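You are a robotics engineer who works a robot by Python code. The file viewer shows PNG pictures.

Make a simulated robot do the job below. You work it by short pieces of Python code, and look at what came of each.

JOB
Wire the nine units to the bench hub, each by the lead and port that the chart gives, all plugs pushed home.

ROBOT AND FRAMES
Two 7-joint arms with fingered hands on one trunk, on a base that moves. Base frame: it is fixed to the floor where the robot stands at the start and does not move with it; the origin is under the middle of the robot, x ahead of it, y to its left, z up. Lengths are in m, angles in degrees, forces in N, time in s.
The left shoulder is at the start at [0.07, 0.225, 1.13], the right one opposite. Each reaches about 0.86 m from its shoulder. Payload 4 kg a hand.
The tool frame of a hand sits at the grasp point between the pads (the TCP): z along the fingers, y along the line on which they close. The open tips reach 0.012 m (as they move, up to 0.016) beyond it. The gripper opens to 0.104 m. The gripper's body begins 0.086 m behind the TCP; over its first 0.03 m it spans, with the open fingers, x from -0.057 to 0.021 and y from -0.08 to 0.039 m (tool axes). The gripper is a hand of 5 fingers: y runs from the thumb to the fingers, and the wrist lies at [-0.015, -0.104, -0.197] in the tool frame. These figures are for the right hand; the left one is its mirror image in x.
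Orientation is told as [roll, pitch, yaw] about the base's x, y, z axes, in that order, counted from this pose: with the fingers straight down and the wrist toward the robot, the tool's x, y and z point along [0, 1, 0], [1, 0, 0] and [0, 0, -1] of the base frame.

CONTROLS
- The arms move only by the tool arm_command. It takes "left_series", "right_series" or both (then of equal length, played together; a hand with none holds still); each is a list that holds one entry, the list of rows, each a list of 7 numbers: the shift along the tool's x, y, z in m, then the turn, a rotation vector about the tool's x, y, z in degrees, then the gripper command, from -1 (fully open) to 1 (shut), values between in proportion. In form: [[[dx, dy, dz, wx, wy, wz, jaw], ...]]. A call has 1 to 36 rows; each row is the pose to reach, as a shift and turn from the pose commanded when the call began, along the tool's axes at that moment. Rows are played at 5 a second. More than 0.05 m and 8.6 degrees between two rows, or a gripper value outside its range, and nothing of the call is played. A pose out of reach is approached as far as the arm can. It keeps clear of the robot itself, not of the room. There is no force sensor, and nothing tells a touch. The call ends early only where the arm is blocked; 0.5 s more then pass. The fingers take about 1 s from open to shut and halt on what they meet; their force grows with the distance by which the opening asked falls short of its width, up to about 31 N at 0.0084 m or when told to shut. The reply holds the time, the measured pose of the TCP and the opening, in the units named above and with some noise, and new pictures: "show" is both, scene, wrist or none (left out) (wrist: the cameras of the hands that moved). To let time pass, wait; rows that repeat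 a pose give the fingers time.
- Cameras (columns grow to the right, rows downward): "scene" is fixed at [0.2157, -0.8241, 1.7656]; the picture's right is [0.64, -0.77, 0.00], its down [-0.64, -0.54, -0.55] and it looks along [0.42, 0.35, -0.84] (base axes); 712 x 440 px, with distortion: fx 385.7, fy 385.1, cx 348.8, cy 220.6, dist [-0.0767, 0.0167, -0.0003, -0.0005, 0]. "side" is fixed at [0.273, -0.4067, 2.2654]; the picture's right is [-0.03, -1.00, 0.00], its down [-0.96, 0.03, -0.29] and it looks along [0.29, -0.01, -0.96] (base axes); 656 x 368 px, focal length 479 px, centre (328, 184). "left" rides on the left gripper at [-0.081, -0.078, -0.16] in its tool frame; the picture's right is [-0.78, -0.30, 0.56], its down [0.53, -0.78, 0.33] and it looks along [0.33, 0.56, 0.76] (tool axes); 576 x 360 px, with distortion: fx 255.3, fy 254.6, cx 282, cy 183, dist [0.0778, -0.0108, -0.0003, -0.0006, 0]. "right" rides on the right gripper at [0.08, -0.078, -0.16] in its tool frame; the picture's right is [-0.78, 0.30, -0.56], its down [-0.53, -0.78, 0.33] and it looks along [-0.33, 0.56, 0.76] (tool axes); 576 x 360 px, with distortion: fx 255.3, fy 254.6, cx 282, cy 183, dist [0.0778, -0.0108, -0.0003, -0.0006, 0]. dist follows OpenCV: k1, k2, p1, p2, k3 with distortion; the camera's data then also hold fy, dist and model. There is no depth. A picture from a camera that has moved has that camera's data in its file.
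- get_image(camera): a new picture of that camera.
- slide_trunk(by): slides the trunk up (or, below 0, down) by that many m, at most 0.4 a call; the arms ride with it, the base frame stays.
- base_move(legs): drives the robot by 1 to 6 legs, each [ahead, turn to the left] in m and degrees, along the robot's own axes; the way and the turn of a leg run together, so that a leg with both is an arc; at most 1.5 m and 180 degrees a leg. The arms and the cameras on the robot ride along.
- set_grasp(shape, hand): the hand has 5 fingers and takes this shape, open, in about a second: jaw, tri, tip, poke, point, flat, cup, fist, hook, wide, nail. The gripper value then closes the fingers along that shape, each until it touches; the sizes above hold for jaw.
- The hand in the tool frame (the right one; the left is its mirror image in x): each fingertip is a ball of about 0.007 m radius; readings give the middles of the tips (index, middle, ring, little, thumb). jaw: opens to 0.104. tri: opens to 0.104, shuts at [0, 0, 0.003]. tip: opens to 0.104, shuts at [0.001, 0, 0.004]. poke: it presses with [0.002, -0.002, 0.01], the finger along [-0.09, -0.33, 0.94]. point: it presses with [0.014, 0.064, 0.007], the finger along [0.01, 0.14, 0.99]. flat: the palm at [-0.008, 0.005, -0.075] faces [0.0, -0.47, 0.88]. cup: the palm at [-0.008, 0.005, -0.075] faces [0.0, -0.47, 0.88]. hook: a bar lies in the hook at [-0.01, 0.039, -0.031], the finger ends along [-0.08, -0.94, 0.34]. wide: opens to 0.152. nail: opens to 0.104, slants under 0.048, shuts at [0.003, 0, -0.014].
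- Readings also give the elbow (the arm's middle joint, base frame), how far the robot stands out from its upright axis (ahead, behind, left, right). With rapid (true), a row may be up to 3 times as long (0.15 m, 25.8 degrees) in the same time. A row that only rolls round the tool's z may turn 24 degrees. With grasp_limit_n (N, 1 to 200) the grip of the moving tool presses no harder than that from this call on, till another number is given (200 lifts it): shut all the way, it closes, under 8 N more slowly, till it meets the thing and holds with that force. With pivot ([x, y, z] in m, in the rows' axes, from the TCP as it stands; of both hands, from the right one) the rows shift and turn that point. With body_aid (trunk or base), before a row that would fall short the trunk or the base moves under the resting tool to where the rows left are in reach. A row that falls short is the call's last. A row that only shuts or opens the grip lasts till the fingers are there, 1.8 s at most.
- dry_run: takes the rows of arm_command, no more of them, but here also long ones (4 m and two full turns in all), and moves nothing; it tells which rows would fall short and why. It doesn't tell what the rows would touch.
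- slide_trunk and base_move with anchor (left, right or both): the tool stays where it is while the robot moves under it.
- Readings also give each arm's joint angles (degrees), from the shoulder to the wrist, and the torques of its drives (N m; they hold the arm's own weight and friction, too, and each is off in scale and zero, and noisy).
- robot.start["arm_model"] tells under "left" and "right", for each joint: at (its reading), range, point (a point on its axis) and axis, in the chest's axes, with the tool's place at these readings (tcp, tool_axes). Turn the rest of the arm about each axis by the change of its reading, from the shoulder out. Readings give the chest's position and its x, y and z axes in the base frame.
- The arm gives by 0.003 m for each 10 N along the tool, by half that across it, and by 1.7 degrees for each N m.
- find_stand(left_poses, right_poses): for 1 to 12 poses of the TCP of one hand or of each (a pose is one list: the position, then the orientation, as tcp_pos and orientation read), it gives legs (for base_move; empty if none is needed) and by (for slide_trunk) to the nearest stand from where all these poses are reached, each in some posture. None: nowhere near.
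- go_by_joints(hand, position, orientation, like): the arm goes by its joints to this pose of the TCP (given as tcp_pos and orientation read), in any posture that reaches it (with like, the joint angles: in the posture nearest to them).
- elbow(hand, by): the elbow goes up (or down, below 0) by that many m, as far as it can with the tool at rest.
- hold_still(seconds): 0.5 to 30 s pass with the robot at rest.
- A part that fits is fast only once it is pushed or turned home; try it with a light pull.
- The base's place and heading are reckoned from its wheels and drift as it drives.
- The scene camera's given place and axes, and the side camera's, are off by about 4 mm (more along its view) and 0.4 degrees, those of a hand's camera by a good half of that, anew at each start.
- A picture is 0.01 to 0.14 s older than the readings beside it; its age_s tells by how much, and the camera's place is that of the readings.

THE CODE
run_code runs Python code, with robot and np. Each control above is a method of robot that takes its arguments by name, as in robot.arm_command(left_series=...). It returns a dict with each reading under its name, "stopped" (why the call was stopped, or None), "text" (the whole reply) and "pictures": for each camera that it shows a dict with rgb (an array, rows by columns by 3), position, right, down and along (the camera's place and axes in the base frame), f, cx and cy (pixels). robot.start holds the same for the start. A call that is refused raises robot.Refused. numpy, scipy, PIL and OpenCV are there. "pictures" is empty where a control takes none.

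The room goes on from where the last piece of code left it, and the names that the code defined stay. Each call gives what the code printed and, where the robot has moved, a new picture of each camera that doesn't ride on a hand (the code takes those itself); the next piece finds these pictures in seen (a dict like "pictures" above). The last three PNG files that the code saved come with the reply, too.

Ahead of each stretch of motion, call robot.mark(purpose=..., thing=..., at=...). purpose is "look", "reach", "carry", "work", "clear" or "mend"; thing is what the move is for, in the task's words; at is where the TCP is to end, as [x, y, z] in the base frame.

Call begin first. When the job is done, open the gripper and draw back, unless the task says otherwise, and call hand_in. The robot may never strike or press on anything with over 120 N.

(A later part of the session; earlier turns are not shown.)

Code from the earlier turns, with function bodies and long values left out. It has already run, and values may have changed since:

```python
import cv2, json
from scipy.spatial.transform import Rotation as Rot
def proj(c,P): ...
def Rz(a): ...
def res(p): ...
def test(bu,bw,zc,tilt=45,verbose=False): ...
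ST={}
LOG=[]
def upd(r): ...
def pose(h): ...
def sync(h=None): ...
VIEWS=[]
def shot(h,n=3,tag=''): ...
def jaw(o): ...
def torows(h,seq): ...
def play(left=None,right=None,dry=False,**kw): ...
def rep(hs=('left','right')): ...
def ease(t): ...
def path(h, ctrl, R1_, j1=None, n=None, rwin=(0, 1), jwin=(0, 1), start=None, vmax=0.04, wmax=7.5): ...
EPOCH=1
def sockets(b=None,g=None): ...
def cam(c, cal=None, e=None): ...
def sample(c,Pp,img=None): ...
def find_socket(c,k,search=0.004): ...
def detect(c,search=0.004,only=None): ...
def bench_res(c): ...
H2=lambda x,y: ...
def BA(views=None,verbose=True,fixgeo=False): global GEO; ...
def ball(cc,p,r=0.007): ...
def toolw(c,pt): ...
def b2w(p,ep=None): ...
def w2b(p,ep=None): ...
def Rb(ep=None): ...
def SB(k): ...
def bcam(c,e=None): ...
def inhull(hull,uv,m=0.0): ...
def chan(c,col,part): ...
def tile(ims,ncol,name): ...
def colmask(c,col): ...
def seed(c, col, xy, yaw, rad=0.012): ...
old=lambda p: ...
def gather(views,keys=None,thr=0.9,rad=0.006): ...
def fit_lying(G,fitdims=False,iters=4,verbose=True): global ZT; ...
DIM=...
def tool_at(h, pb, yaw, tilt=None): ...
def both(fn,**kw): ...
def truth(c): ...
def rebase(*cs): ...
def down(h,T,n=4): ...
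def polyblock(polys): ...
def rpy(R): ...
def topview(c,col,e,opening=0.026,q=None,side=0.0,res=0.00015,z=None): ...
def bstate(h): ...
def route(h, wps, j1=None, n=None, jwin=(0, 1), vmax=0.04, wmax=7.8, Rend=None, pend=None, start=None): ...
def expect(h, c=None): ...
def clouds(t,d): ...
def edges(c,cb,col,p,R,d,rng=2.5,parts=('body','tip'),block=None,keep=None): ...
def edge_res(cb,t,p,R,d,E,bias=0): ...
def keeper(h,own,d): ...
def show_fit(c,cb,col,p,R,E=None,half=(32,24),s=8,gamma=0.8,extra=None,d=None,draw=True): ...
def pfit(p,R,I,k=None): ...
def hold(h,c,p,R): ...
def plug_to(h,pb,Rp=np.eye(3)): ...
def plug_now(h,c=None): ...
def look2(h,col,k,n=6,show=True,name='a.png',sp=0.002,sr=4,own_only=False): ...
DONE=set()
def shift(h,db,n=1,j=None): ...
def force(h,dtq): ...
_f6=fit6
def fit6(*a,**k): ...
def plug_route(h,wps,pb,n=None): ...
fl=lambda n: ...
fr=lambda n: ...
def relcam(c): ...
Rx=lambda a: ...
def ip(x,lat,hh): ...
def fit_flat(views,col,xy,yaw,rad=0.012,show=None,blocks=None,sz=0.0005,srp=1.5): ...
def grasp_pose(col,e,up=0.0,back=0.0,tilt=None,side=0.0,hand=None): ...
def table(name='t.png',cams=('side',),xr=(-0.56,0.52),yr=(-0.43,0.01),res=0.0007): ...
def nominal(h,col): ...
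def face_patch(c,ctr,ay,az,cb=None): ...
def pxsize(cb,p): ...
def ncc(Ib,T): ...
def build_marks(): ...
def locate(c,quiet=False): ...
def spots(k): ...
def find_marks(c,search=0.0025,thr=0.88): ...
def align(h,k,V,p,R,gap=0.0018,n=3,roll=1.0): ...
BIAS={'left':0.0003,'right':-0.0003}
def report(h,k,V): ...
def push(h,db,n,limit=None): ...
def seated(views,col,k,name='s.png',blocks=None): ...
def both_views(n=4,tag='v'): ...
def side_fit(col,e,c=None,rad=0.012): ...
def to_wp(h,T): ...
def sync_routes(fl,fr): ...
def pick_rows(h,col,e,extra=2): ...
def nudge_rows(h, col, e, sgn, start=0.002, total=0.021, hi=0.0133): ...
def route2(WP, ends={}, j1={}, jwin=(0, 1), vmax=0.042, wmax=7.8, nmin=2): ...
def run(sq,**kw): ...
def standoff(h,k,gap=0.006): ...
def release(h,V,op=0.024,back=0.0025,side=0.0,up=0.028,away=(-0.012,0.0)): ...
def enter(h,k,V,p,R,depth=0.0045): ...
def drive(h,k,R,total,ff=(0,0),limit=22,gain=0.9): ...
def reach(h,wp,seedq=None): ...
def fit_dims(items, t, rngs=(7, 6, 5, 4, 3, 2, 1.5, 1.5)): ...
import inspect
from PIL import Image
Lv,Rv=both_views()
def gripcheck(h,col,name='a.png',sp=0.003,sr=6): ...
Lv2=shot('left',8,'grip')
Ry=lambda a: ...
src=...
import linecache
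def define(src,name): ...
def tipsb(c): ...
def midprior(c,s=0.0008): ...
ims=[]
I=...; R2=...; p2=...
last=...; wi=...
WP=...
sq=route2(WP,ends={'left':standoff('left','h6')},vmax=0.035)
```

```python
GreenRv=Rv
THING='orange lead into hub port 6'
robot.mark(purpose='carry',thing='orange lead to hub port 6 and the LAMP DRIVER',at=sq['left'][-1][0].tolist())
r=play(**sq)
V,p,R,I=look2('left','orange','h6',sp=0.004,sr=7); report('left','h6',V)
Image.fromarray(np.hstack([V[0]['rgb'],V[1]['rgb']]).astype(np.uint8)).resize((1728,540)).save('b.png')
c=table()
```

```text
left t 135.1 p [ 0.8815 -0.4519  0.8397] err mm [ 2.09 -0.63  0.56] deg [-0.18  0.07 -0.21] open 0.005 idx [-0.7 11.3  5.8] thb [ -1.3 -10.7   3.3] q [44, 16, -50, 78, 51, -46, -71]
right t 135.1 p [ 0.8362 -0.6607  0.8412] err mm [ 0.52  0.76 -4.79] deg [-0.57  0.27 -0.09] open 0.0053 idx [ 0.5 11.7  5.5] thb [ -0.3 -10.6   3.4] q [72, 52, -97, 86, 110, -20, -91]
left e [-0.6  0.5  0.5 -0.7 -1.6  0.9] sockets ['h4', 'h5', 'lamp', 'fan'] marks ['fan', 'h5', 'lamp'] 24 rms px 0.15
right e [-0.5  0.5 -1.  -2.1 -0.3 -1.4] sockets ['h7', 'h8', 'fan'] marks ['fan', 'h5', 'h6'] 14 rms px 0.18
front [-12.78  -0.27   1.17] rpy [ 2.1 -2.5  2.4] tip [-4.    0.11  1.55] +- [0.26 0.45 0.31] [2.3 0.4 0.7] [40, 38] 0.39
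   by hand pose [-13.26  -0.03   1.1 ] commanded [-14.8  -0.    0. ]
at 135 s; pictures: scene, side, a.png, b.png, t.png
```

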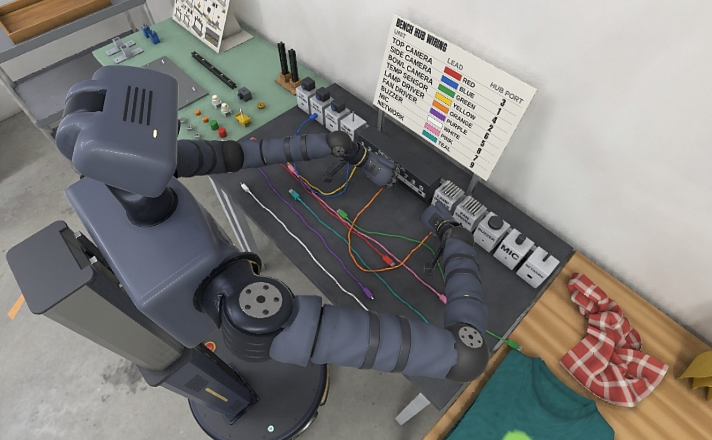

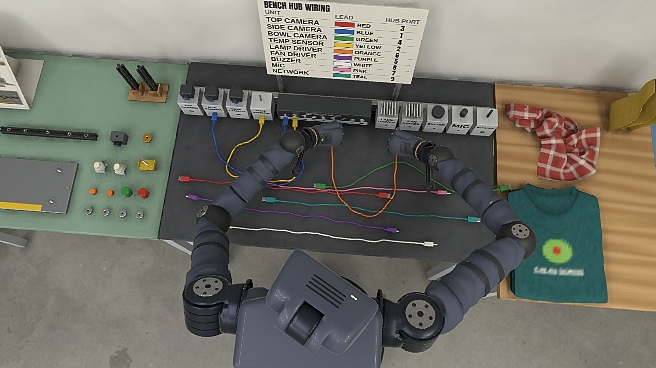

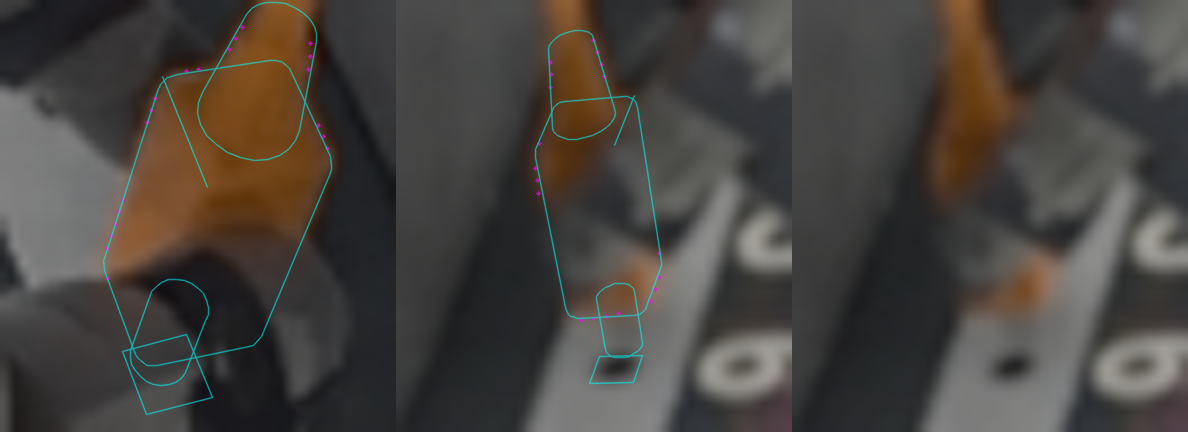

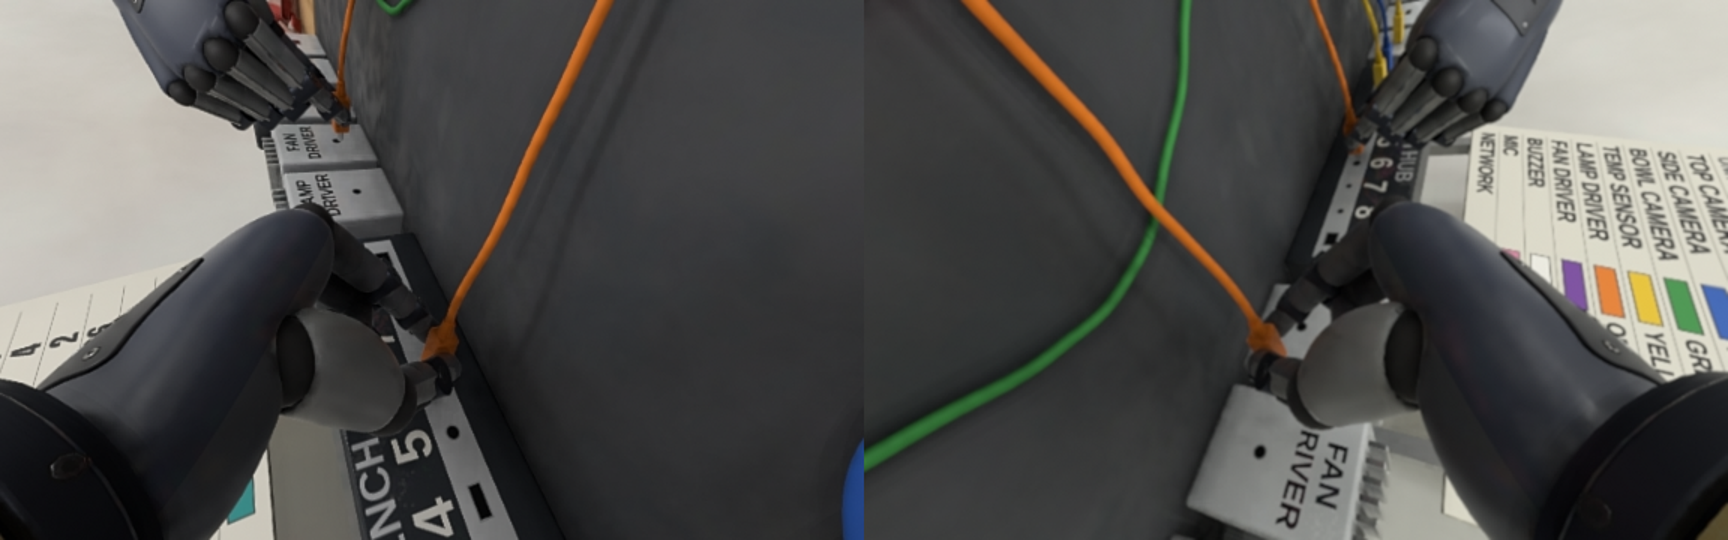

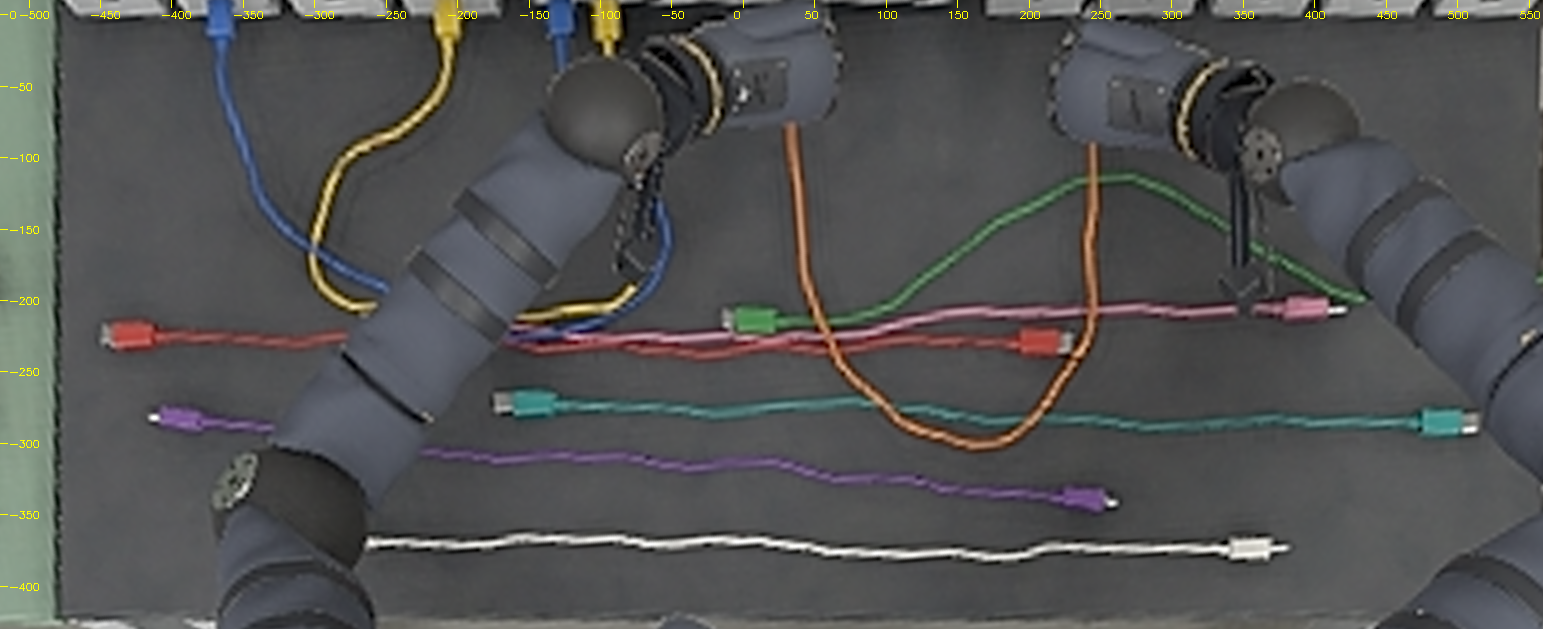

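```python
print([j['range'] for j in robot.start['arm_model']['right']['joints']] if 'joints' in robot.start['arm_model']['right'] else robot.start['arm_model']['right'])
print(ST['chest position'],ST['chest axes'])
for w in [(-0.03,-0.203,0.003,0),(-0.03,-0.281,0.003,0),(-0.03,-0.359,0.003,0),(-0.03,-0.437,0.003,0),(-0.03,-0.515,0.003,0)]: reach('right',w)
align('left','h6',V,p,R)
V,p,R,I=look2('left','orange','h6',sp=0.002,sr=4); report('left','h6',V)
```

```text
{'at': [38.78, 116.63, -26.47, 115.51, 106.75, -58.18, 13.94], 'range': [[-66.0, 170.0], [-23.0, 147.0], [-147.0, 147.0], [2.0, 144.0], [-164.0, 164.0], [-115.0, 115.0], [-172.0, 172.0]], 'point': [[0.0698, -0.1548, 0.0001], [0.0698, -0.2248, 0.0001], [0.042, -0.3133, 0.0347], [-0.0039, -0.5237, 0.1205], [0.096, -0.5213, 0.1364], [0.3017, -0.4781, 0.1523], [0.3348, -0.4781, 0.1084]], 'axis': [[0.0, -1.0, 0.0002], [-0.7794, -0.0001, -0.6265], [-0.2808, -0.8938, 0.3495], [-0.1539, 0.4014, 0.9029], [0.9759, 0.2047, 0.0754], [0.1924, -0.9705, 0.145], [0.6019, 0.0, -0.7986]], 'slides': [False, False, False, False, False, False, False], 'tcp': [0.4062, -0.4631, -0.0449], 'tool_axes': [[0.0, 1.0, 0.0], [1.0, 0.0, 0.0001], [0.0001, 0.0, -1.0]]}
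[0.2294, -0.3733, 1.1911] [[0.9932, -0.1168, -0.0002], [0.1168, 0.9932, 0.0001], [0.0002, -0.0001, 1.0]]
right (-0.03, -0.203, 0.003, 0) [  88   41 -124   81  -20    8   55] err 0.0 margin 23
right (-0.03, -0.281, 0.003, 0) [  79   50 -109   77  -35   20   58] err 0.0 margin 38
right (-0.03, -0.359, 0.003, 0) [ 72  56 -98  69 -34  32  49] err 0.0 margin 49
right (-0.03, -0.437, 0.003, 0) [ 69  57 -93  56 -29  45  40] err 0.0 margin 54
right (-0.03, -0.515, 0.003, 0) [ 68  51 -90  32 -25  62  30] err 0.0 margin 30
left t 136.2 p [ 0.8824 -0.4508  0.8377] err mm [-1.32 -0.75 -2.09] deg [0.17 0.21 0.35] open 0.0048 idx [-0.7 11.3  5.8] thb [ -0.7 -11.7   3.1] q [45, 16, -50, 76, 59, -46, -76]
left e [-1.4  0.6 -0.1 -0.5 -2.   0.5] sockets ['h4', 'h5', 'lamp', 'fan'] marks ['fan', 'h4', 'h5', 'lamp'] 18 rms px 0.16
right e [-0.5  0.6 -0.9 -2.3 -0.4 -1.3] sockets ['h7', 'h8', 'fan'] marks ['fan', 'h5', 'h6'] 14 rms px 0.17
front [-10.98   1.14   0.47] rpy [ 2.2 -0.9 -1.9] tip [-2.18  0.85  0.6 ] +- [0.23 0.39 0.27] [1.8 0.4 0.6] [39, 39] 0.5
   by hand pose [-13.26  -0.01  -2.25] commanded [-10.6   0.3   0. ]
at 136 s; pictures: scene, side, a.png
```

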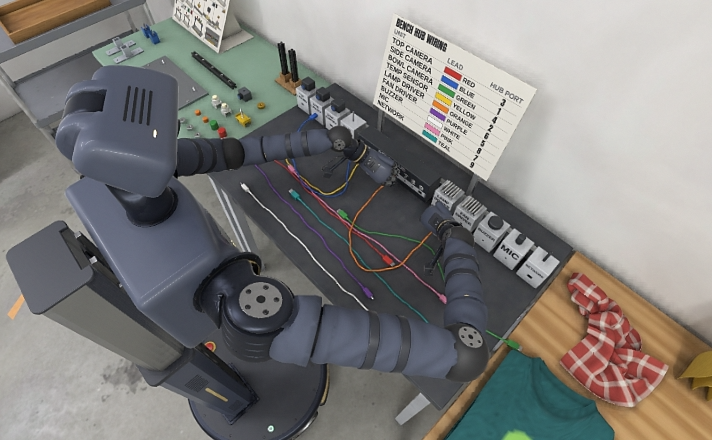

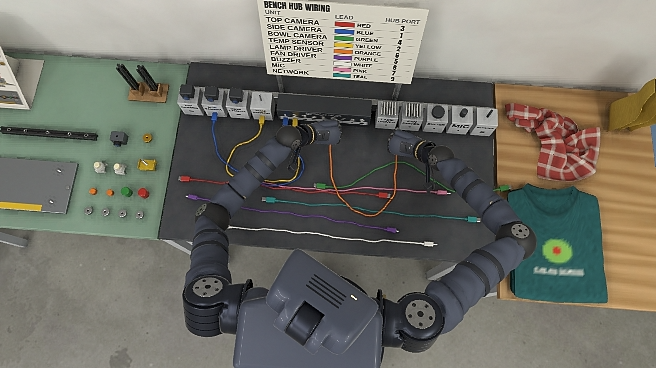

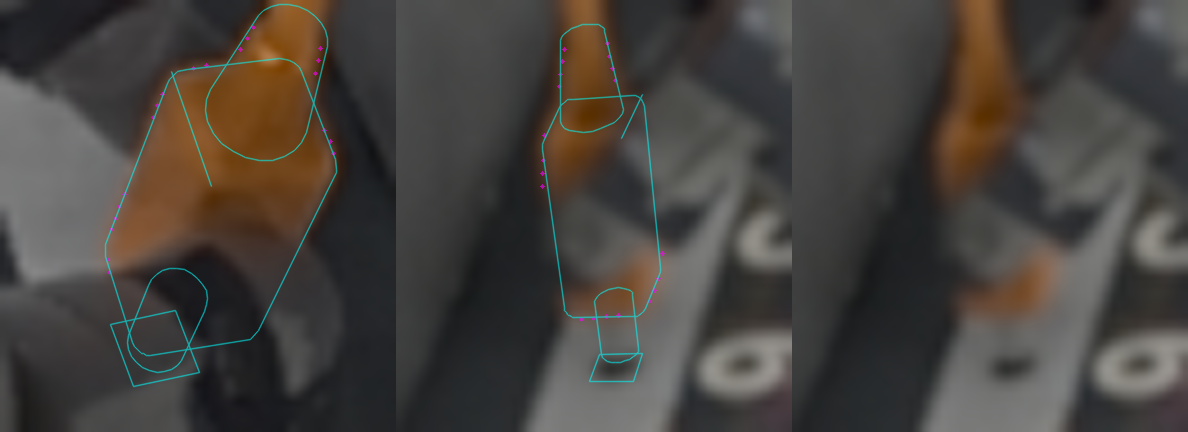

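```python
ins=[c for c in VIEWS if c['tag']=='ins'][-2:]; obs=[c for c in VIEWS if c['tag']=='obs'][-2:]
def raw(c,cx,cy,hw,hh,s=8,g=0.7):
    a=c['rgb'][cy-hh:cy+hh,cx-hw:cx+hw].astype(np.float32); a=255*(np.clip(a,0,255)/255)**g
    return cv2.resize(a,None,fx=s,fy=s,interpolation=cv2.INTER_CUBIC).clip(0,255).astype(np.uint8)
uv=proj(bcam(obs[1]),[SB('h6')-[0.012,0,0]])[0].astype(int)
tile([raw(c,292,232,26,28) for c in ins]+[raw(c,uv[0],uv[1],17,18,12) for c in obs],4,'a.png')
for c in ins:
    tp,tR=truth(c); print(np.round(w2b(tp)*1000,1),np.round(to_wp('left',(tp,tR)),4),np.round(tipsb(c)*1000,1).tolist())
```

```text
[-31.5 -30.3   8.9] [-0.0298 -0.0295  0.0064 -3.8324 43.4392] [[-28.8, -41.6, 3.7], [-29.5, -19.6, 6.0]]
[-31.6 -29.    6.2] [-0.0299 -0.0284  0.0036 -5.9605 41.0166] [[-29.5, -40.6, 1.4], [-28.9, -17.6, 3.4]]
at 136 s; pictures: a.png
```

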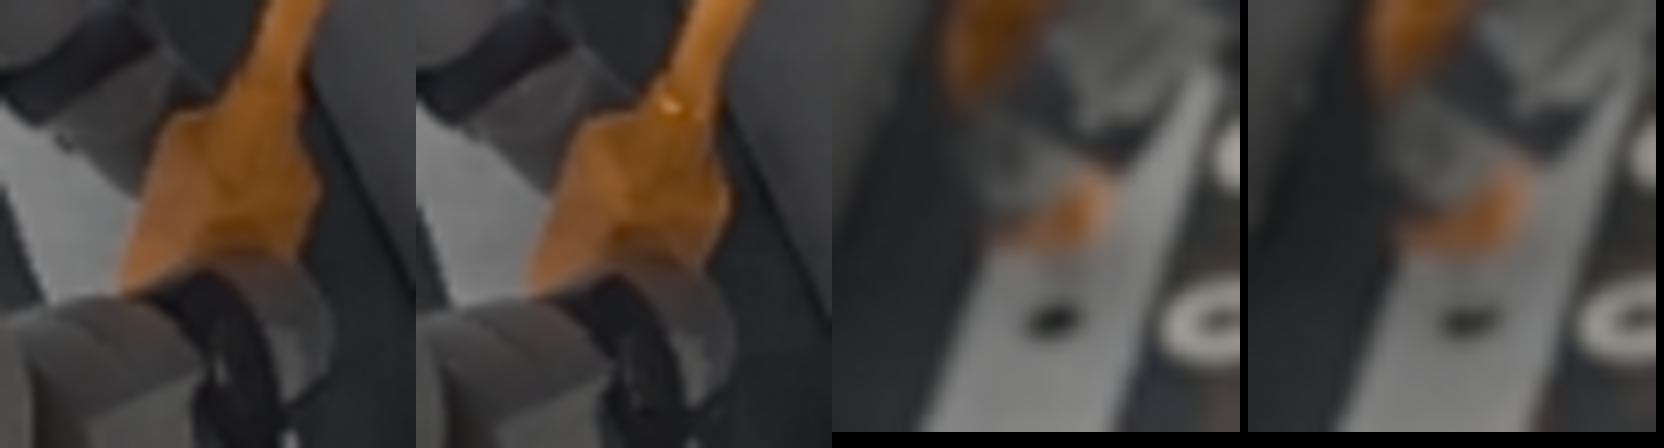

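```python
hold('left',V[0],p,R)
V,p,R,I=look2('left','orange','h6',n=8,sp=0.002,sr=4,show=False)
enter('left','h6',V,p,R)
V,p,R,I=look2('left','orange','h6',sp=0.003,sr=5); report('left','h6',V)
```

```text
left e [-1.4  0.6 -0.1 -0.5 -2.   0.5] sockets ['h4', 'h5', 'lamp', 'fan'] marks ['fan', 'h4', 'h5', 'lamp'] 18 rms px 0.16
right e [-0.5  0.5 -0.9 -2.3 -0.4 -1.3] sockets ['h7', 'h8', 'fan'] marks ['fan', 'h5', 'h6'] 14 rms px 0.18
front [-10.94   1.12   0.5 ] rpy [ 2.8 -1.  -2. ] tip [-2.15  0.82  0.66] +- [0.23 0.4  0.28] [1.8 0.4 0.6] [39, 39] 0.45
left t 137.5 p [ 0.8874 -0.4515  0.8379] err mm [-0.17 -0.01  0.97] deg [ 0.22  0.07 -0.13] open 0.0046 idx [-0.7 11.3  5.8] thb [ -1.5 -10.1   3.3] q [46, 16, -50, 74, 60, -46, -78]
tilt [-0.0003, 0.0, 1.0]
left e [-1.1  0.4  0.5 -0.7 -2.1  0.5] sockets ['h4', 'h5', 'lamp', 'fan'] marks ['fan', 'h4', 'h5', 'lamp'] 21 rms px 0.16
right e [-0.5  0.4 -0.9 -2.1 -0.2 -1. ] sockets ['h7', 'h8', 'fan'] marks ['fan', 'h6'] 12 rms px 0.19
front [-7.09 -0.1   0.02] rpy [ 4.6 -1.  -0.7] tip [ 1.7  -0.2   0.18] +- [0.25 0.47 0.34] [1.9 0.4 0.7] [39, 38] 0.37
   by hand pose [-5.62  0.84  1.31] commanded [-4.29  0.6  -0.15]
at 137 s; pictures: scene, side, a.png
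```

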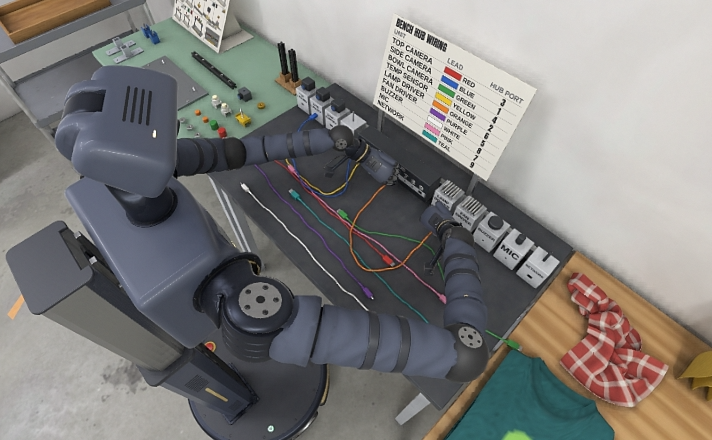

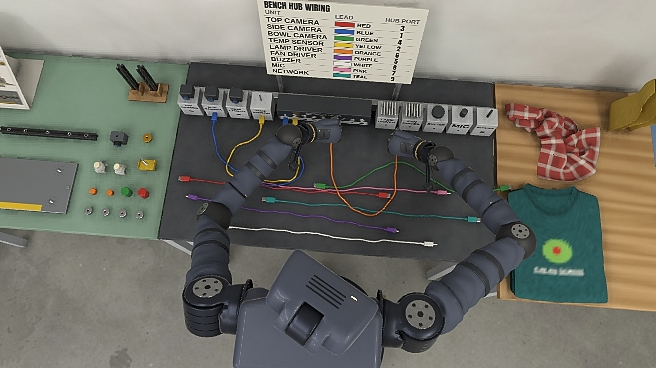

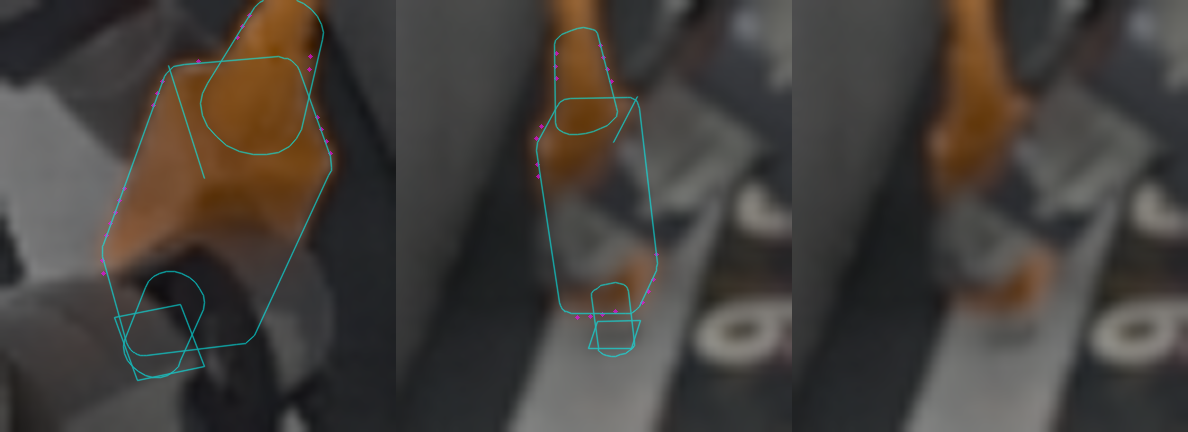

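```python
drive('left','h6',R,0.015,(-0.0008,-0.0007))
V,p,R,I=look2('left','orange','h6',sp=0.006,sr=6); report('left','h6',V)
```

```text
left t 139.0 p [ 0.8971 -0.4542  0.8382] err mm [-5.23  0.17  1.53] deg [ 0.22  0.48 -0.33] open 0.0041 idx [-0.7 11.3  5.8] thb [-3.9 -8.5  2.6] q [47, 14, -49, 70, 62, -46, -80]
tilt [-0.002, 0.0004, 1.0]
left e [ 0.3 -0.4 -0.9 -1.3 -1.7  1.4] sockets ['h4', 'h5', 'h9', 'lamp', 'fan'] marks ['fan', 'h4', 'h5', 'lamp'] 21 rms px 0.17
right e [-0.2  0.7 -0.8 -1.5  0.1 -3.4] sockets ['h7', 'h8', 'fan'] marks ['fan'] 10 rms px 0.17
front [ 0.88 -3.66 -2.11] rpy [0.3 3.4 0. ] tip [ 9.66 -3.66 -2.64] +- [0.43 1.27 0.82] [2.4 1.  1.7] [37, 18] 0.38
   by hand pose [ 5.75 -1.41  0.08] commanded [10.71 -0.51 -0.41]
at 139 s; pictures: scene, side, a.png
```

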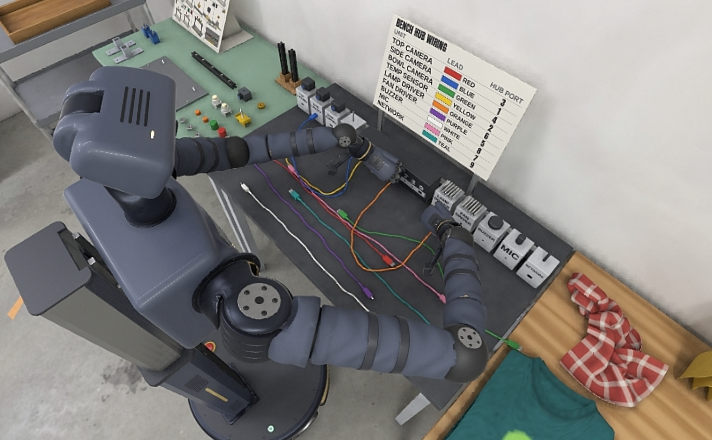

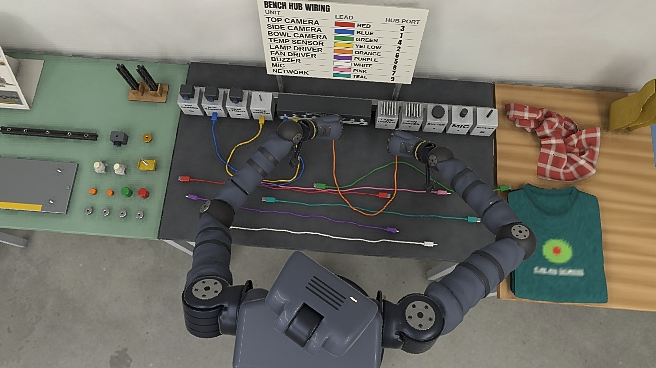

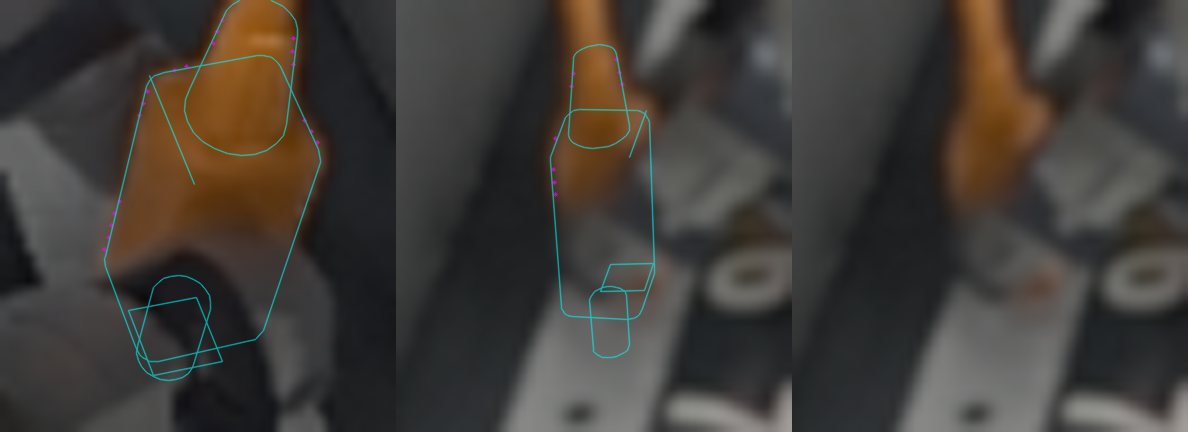

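```python
def depth(V,h,col,k,x0s=(-0.004,-0.002,0.0),name='a.png'):
    best=None
    for x0 in x0s:
        p,R,I=fit6(V,col,SB(k)+[x0,0,0],np.eye(3),h=h,sp=[0.004,0.0005,0.0005],sr=[5,2,2]); pfit(p,R,I,k)
        sc_=sum(I['n'])/(0.3+I['rms'])
        if best is None or sc_>best[0]: best=(sc_,p,R,I)
    _,p,R,I=best; kw=dict(half=(22,24),s=9,gamma=0.7)
    tile([show_fit(c,I['cbs'][i],col,p,R,I['E'][i],**kw) for i,c in enumerate(V)]+[show_fit(V[-1],I['cbs'][-1],col,p,R,draw=False,**kw)],3,name)
    print('tips in plug frame',np.round((tipsb(V[0])-p)@R*1000,1).tolist())
    return p,R,I
p,R,I=depth(V,'left','orange','h6')
```

```text
front [-0.31 -0.65 -0.22] rpy [1.3 0.5 4.4] tip [ 8.47  0.03 -0.3 ] +- [0.36 0.69 0.49] [2.3 0.7 1. ] [42, 22] 0.78
front [-0.31 -0.61 -0.18] rpy [1.8 0.4 4.5] tip [ 8.46  0.09 -0.24] +- [0.36 0.7  0.48] [2.3 0.6 1. ] [43, 23] 0.77
front [-0.29 -0.62 -0.19] rpy [1.8 0.4 4.5] tip [ 8.48  0.07 -0.25] +- [0.36 0.69 0.48] [2.3 0.6 1. ] [43, 23] 0.77
tips in plug frame [[-13.4, -10.4, 1.5], [-14.2, 9.9, 1.2]]
at 139 s; pictures: a.png
```

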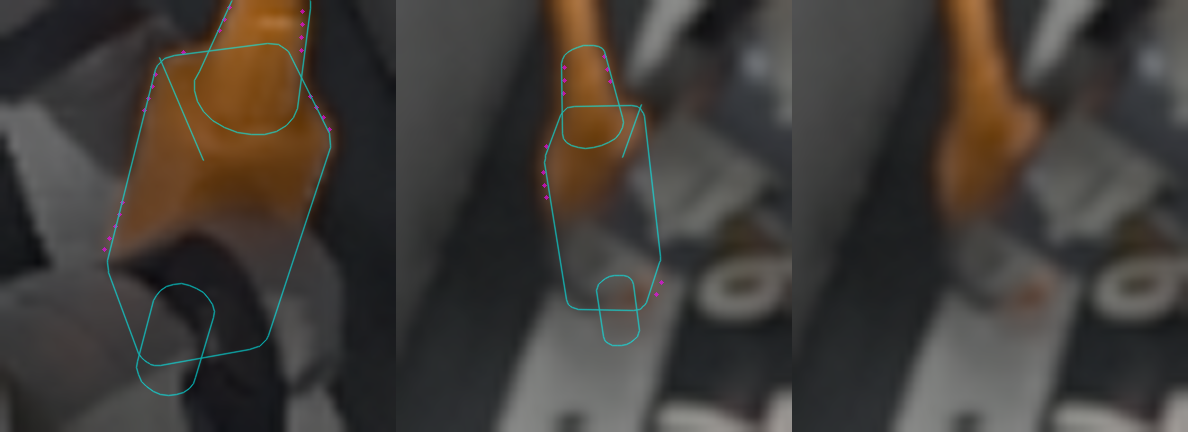

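```python
release('left',V,op=0.024,up=0.026,away=(-0.012,0.006))
DONE.add('h6')
Lv,Rv=both_views(); seated([Lv,Rv],'orange','h6')
# right plug as seen by both cameras now
p,R=plug_now('right',Rv); p,R,I=fit6([Rv,Lv],'orange',p,R,h='right',sp=0.004,sr=8); pfit(p,R,I)
print('tips in plug frame',np.round((tipsb(Rv)-p)@R*1000,1).tolist())
kw=dict(half=(22,24),s=9,gamma=0.7)
tile([show_fit(c,I['cbs'][i],'orange',p,R,I['E'][i],**kw) for i,c in enumerate([Rv,Lv])]+[show_fit(Lv,I['cbs'][1],'orange',p,R,draw=False,**kw)],3,'a.png')
```

```text
left t 140.9 p [ 0.8963 -0.4548  0.8366] err mm [ 1.42 -0.48 -0.71] deg [ 0.11 -0.01 -0.03] open 0.0229 idx [ 1.  18.9  3.3] thb [  0.  -20.3   3.3] q [47, 15, -49, 71, 61, -46, -80]
left t 142.2 p [ 0.8858 -0.4475  0.8634] err mm [ 2.13 -0.56  0.09] deg [ 0.11 -0.01 -0.03] open 0.0226 idx [ 1.  18.9  3.3] thb [  0.  -20.3   3.3] q [47, 17, -49, 78, 59, -49, -74]
left e [-0.5 -0.2 -1.1 -2.3 -1.3 -2.9] sockets ['h4', 'h5', 'h7', 'h8', 'h9', 'lamp', 'fan'] marks ['fan', 'h4', 'h5', 'h6', 'lamp'] 22 rms px 0.22
right e [-0.4  0.7 -0.2  0.  -0.6 -2. ] sockets ['h3', 'h4', 'h7', 'h8', 'fan'] marks ['fan', 'h6'] 11 rms px 0.18
front [-0.38 -0.25 -0.17] rpy [-0.6 -0.1  3. ] tip [ 8.41  0.22 -0.16] +- [0.19 0.18 0.15] [0.9 0.2 0.3] [100, 70] 0.54
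front [ -31.12 -242.66    4.27] rpy [-7.4 -0.7 -2.8] tip [ -22.33 -243.08    4.38] +- [0.19 0.34 0.25] [1.9 0.3 0.6] [44, 42] 0.66
tips in plug frame [[-18.7, 11.6, 2.4], [-18.5, -10.8, 1.9]]
at 142 s; pictures: scene, side, s.png, a.png
```

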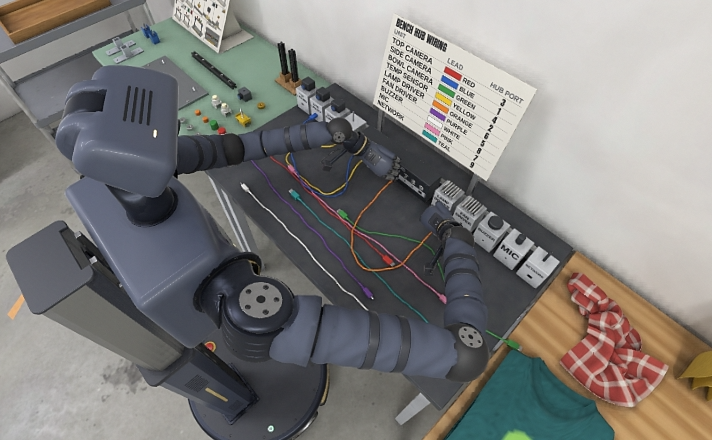

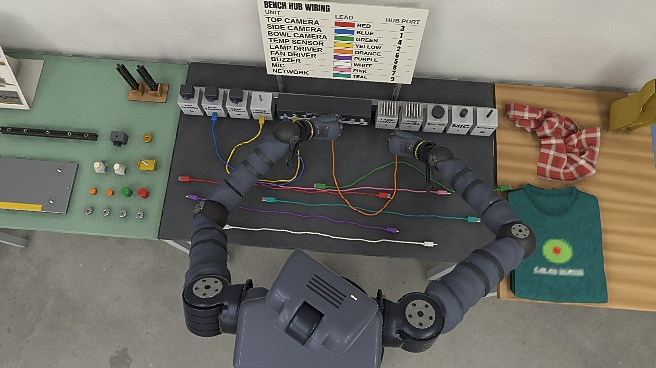

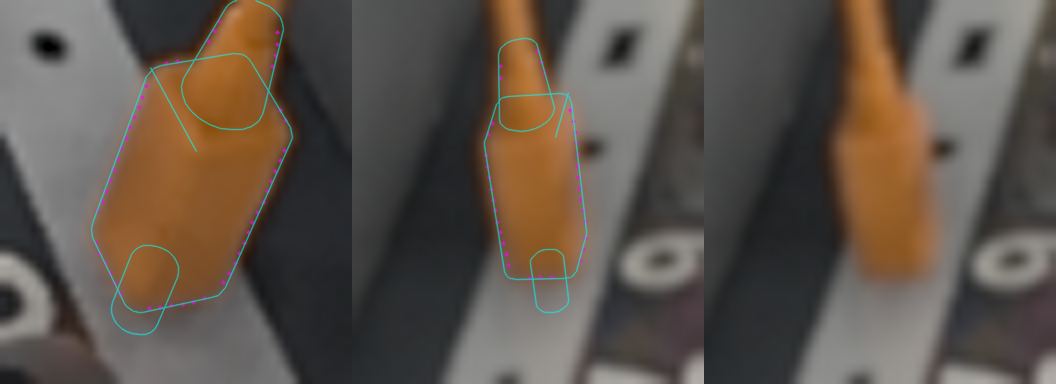

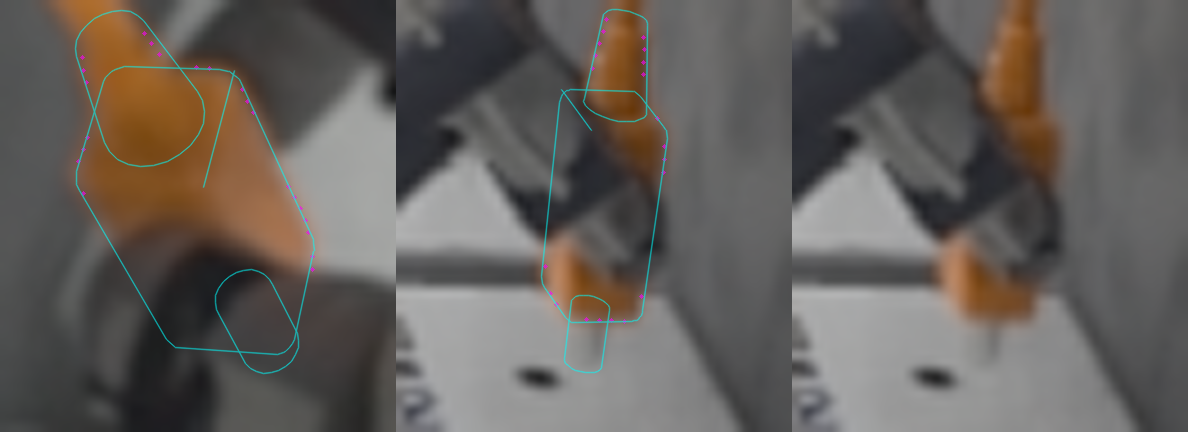

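```python
hold('right',Rv,p,R); rebase(Lv)
THING='orange lead into the LAMP DRIVER'
T=plug_to('right',SB('lamp')-[DIM['dc'][4]+0.004,-BIAS['right'],0],Rx(-3))
sq=route2({'left':[(-0.045,0.008,0.028,0)],'right':[]},ends={'right':T},vmax=0.012)
robot.mark(purpose='carry',thing=THING,at=T[0].tolist())
print(run(sq))
V,p,R,I=look2('right','orange','lamp',sp=0.003,sr=6); report('right','lamp',V)
```

```text
DRY 4 every row is in reach
left fingertips at the last pose, as now bent (base frame): [[0.871, -0.431, 0.861], [0.848, -0.405, 0.906], [0.855, -0.403, 0.922], [0.861, -0.402, 0.934], [0.875, -0.392, 0.861]]
right fingertips at the last pose, as now bent (base frame): [[0.86, -0.613, 0.834], [0.826, -0.629, 0.888], [0.835, -0.633, 0.904], [0.841, -0.635, 0.915], [0.858, -0.635, 0.835]]
left t 143.3 p [ 0.87   -0.4114  0.8635] err mm [-0.47  1.03  1.51] deg [ 0.2  -0.02 -0.09] open 0.0226 idx [ 1.  18.9  3.3] thb [  0.  -20.3   3.3] q [43, 22, -47, 86, 52, -51, -64]
right t 143.3 p [ 0.8571 -0.6234  0.8363] err mm [-0.67 -0.11 -0.64] deg [ 0.54 -0.06  0.22] open 0.0053 idx [ 0.5 11.7  5.5] thb [ -0.3 -10.6   3.4] q [66, 46, -87, 78, 118, -25, -102]
True
right e [ 0.6  0.1 -0.8 -1.3 -1.2 -1.9] sockets ['h3', 'h4', 'h7', 'h8'] marks ['fan', 'h4', 'h5', 'h6'] 9 rms px 0.14
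left e [ 0.5 -0.3  0.7 -3.7 -1.5 -3.6] sockets ['h3', 'h4', 'h7', 'h8', 'h9'] marks ['h3', 'h6', 'lamp'] 11 rms px 0.17
front [-14.32   0.1   -0.22] rpy [-2.4  0.1  0.9] tip [-5.53  0.24 -0.23] +- [0.21 0.35 0.24] [1.9 0.4 0.6] [40, 39] 0.56
   by hand pose [-12.89  -0.28  -1.42] commanded [-12.8  -0.3   0. ]
at 143 s; pictures: scene, side, a.png
```

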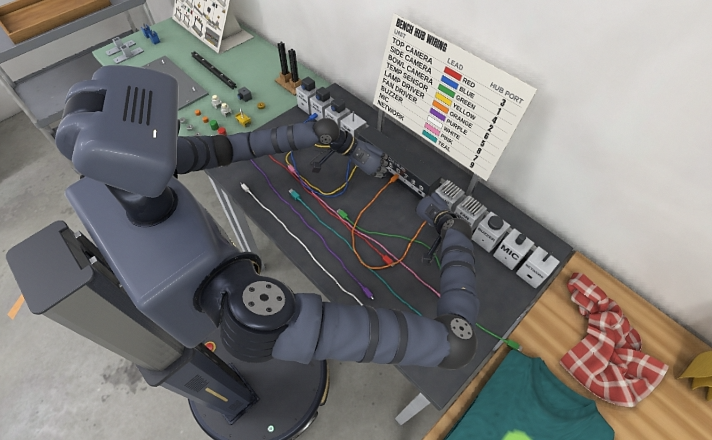

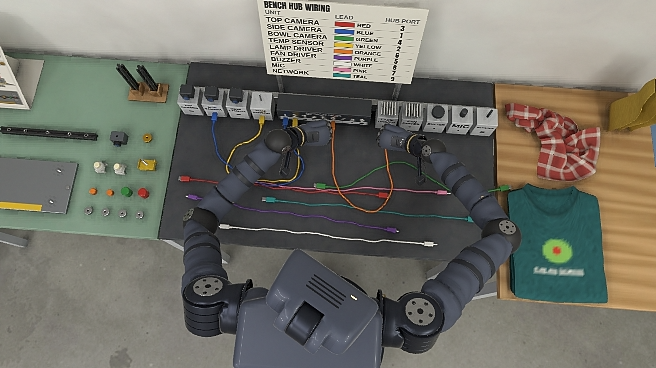

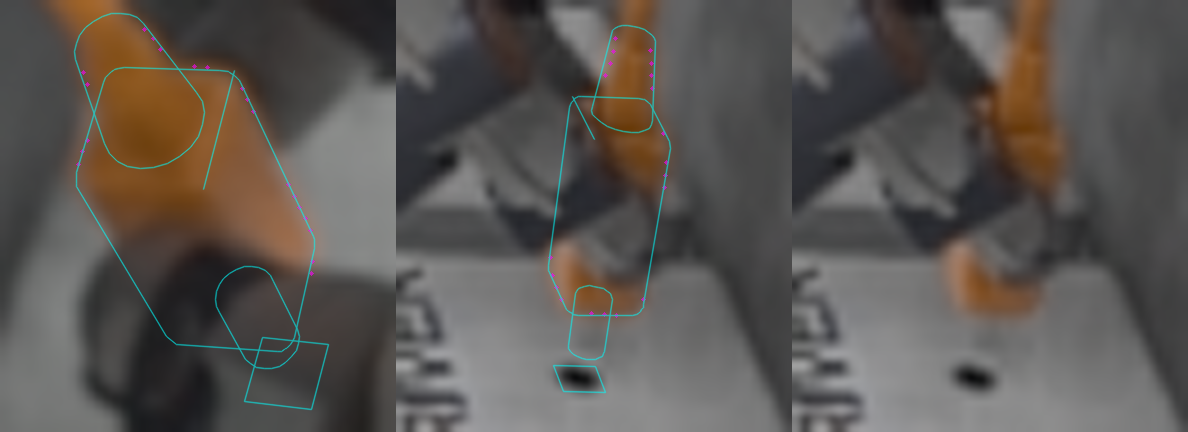

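```python
enter('right','lamp',V,p,R)
V,p,R,I=look2('right','orange','lamp',sp=0.003,sr=5); report('right','lamp',V)
```

```text
right t 144.8 p [ 0.8643 -0.6247  0.8392] err mm [-3.26  0.37  3.48] deg [-0.02  0.18  0.22] open 0.0041 idx [ 0.5 11.7  5.5] thb [ 1.3 -9.1  2.6] q [65, 44, -86, 76, 119, -26, -103]
tilt [-0.0004, 0.0, 1.0]
right e [ 0.2 -1.2  0.4 -1.5 -1.5 -0.8] sockets ['h3', 'h4', 'h7', 'h8'] marks ['fan', 'h4', 'h5', 'h6'] 10 rms px 0.13
left e [ 0.4 -0.2  0.7 -3.8 -1.5 -3.3] sockets ['h3', 'h4', 'h7', 'h8', 'h9'] marks ['h3', 'h6', 'lamp'] 9 rms px 0.16
front [-6.64  0.07  0.47] rpy [-4.2  0.8  2.1] tip [2.15 0.39 0.35] +- [0.24 0.4  0.29] [2.2 0.4 0.7] [39, 36] 0.71
   by hand pose [-7.2  -1.58  3.88] commanded [-4.3  -0.44  0.01]
at 145 s; pictures: scene, side, a.png
```

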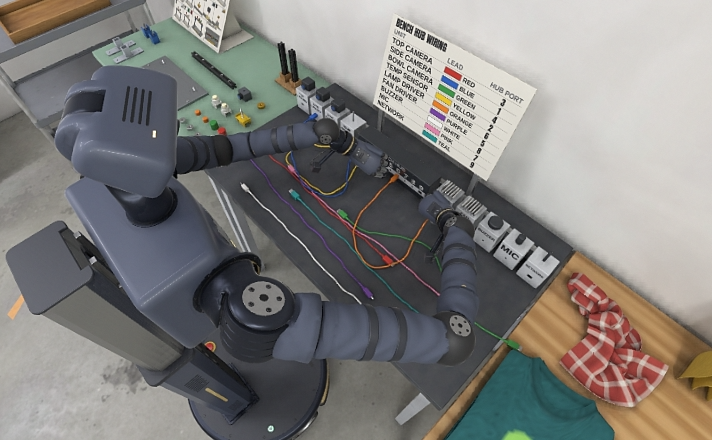

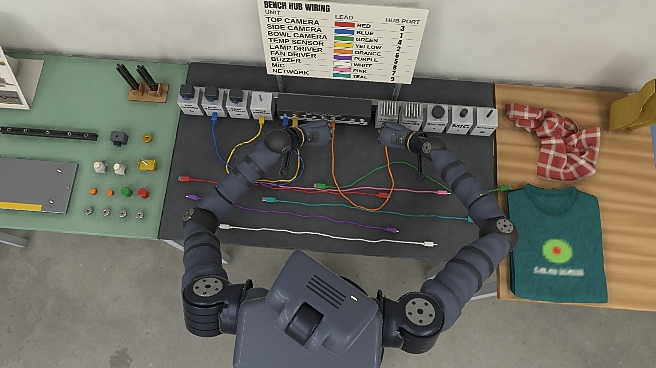

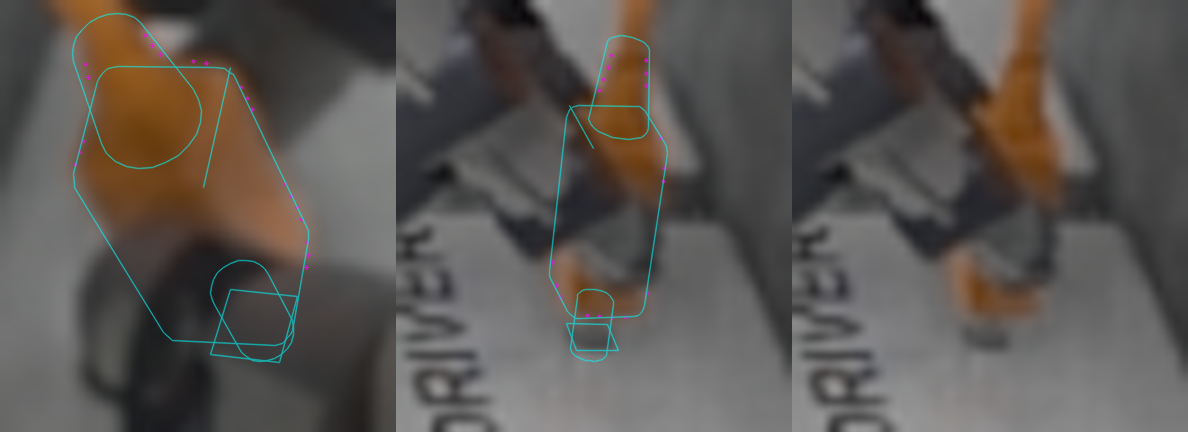

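```python
ins=[c for c in VIEWS if c['tag']=='ins'][-2:]; obs=[c for c in VIEWS if c['tag']=='obs'][-2:]
g=[cv2.cvtColor(np.clip(c['rgb'],0,255).astype(np.uint8),cv2.COLOR_RGB2GRAY) for c in obs]
cb=bcam(obs[1])
for nm,pt in [('index tip',[0,0.012,0.0]),('idx mid',[0.005,0.035,-0.03]),('knuckle',[0,0.04,-0.07]),('knuckle2',[-0.03,0.04,-0.07])]:
    X=[w2b(c['tp']+c['tR']@np.array(pt)) for c in ins]; uv=proj(cb,X)
    if uv[0][1]<12: print(nm,'out');continue
    q,st,_=cv2.calcOpticalFlowPyrLK(g[0],g[1],uv[:1].astype(np.float32).reshape(-1,1,2),(uv[1:]).astype(np.float32).reshape(-1,1,2).copy(),winSize=(15,15),maxLevel=1,flags=cv2.OPTFLOW_USE_INITIAL_FLOW)
    print(nm,np.round(uv[0],1),'by reading',np.round(uv[1]-uv[0],2),'seen',np.round(q.ravel()-uv[0],2),np.round((X[1]-X[0])*1000,1))
print(np.round(proj(cb,[X[0]+[0,0,0.001],X[0]+[0.001,0,0]])-uv[0],2))
for L_ in LOG[-8:]:
    print({k:L_[k] for k in L_ if k in('right_tcp_pos','chest position','time')})
uv=proj(cb,[SB('lamp')-[0.02,0,0]])[0].astype(int)
tile([raw(c,uv[0]-30,max(uv[1]-20,60),70,60,5) for c in obs],2,'a.png')
```

```text
index tip [252.7  91.1] by reading [-3.15  4.99] seen [-1.31  5.96] [ 7.3 -0.4  2.9]
idx mid [240.8  81.1] by reading [-3.37  5.83] seen [-1.05  7.17] [ 7.3 -0.4  2.9]
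knuckle [207.9  58.3] by reading [-3.19  7.06] seen [-0.49  8.46] [ 7.3 -0.4  2.9]
knuckle2 [188.   79.6] by reading [-2.68  6.41] seen [0.14 7.63] [ 7.4 -0.3  2.9]
[[-1.08 -0.08]
 [ 0.06  0.94]]
{'right_tcp_pos': [0.8362, -0.6607, 0.8412], 'chest position': [0.2294, -0.3733, 1.1911]}
{'right_tcp_pos': [0.8365, -0.6607, 0.841], 'chest position': [0.2294, -0.3734, 1.1912]}
{'right_tcp_pos': [0.8362, -0.6606, 0.8413], 'chest position': [0.2289, -0.3732, 1.1911]}
{'right_tcp_pos': [0.8339, -0.6598, 0.8427], 'chest position': [0.2272, -0.3738, 1.1909]}
{'right_tcp_pos': [0.8355, -0.6594, 0.8414], 'chest position': [0.2283, -0.3728, 1.192]}
{'right_tcp_pos': [0.8355, -0.6594, 0.8412], 'chest position': [0.2285, -0.3728, 1.192]}
{'right_tcp_pos': [0.8571, -0.6234, 0.8363], 'chest position': [0.2284, -0.3727, 1.1921]}
{'right_tcp_pos': [0.8643, -0.6247, 0.8392], 'chest position': [0.2276, -0.3733, 1.1917]}
at 145 s; pictures: a.png
```

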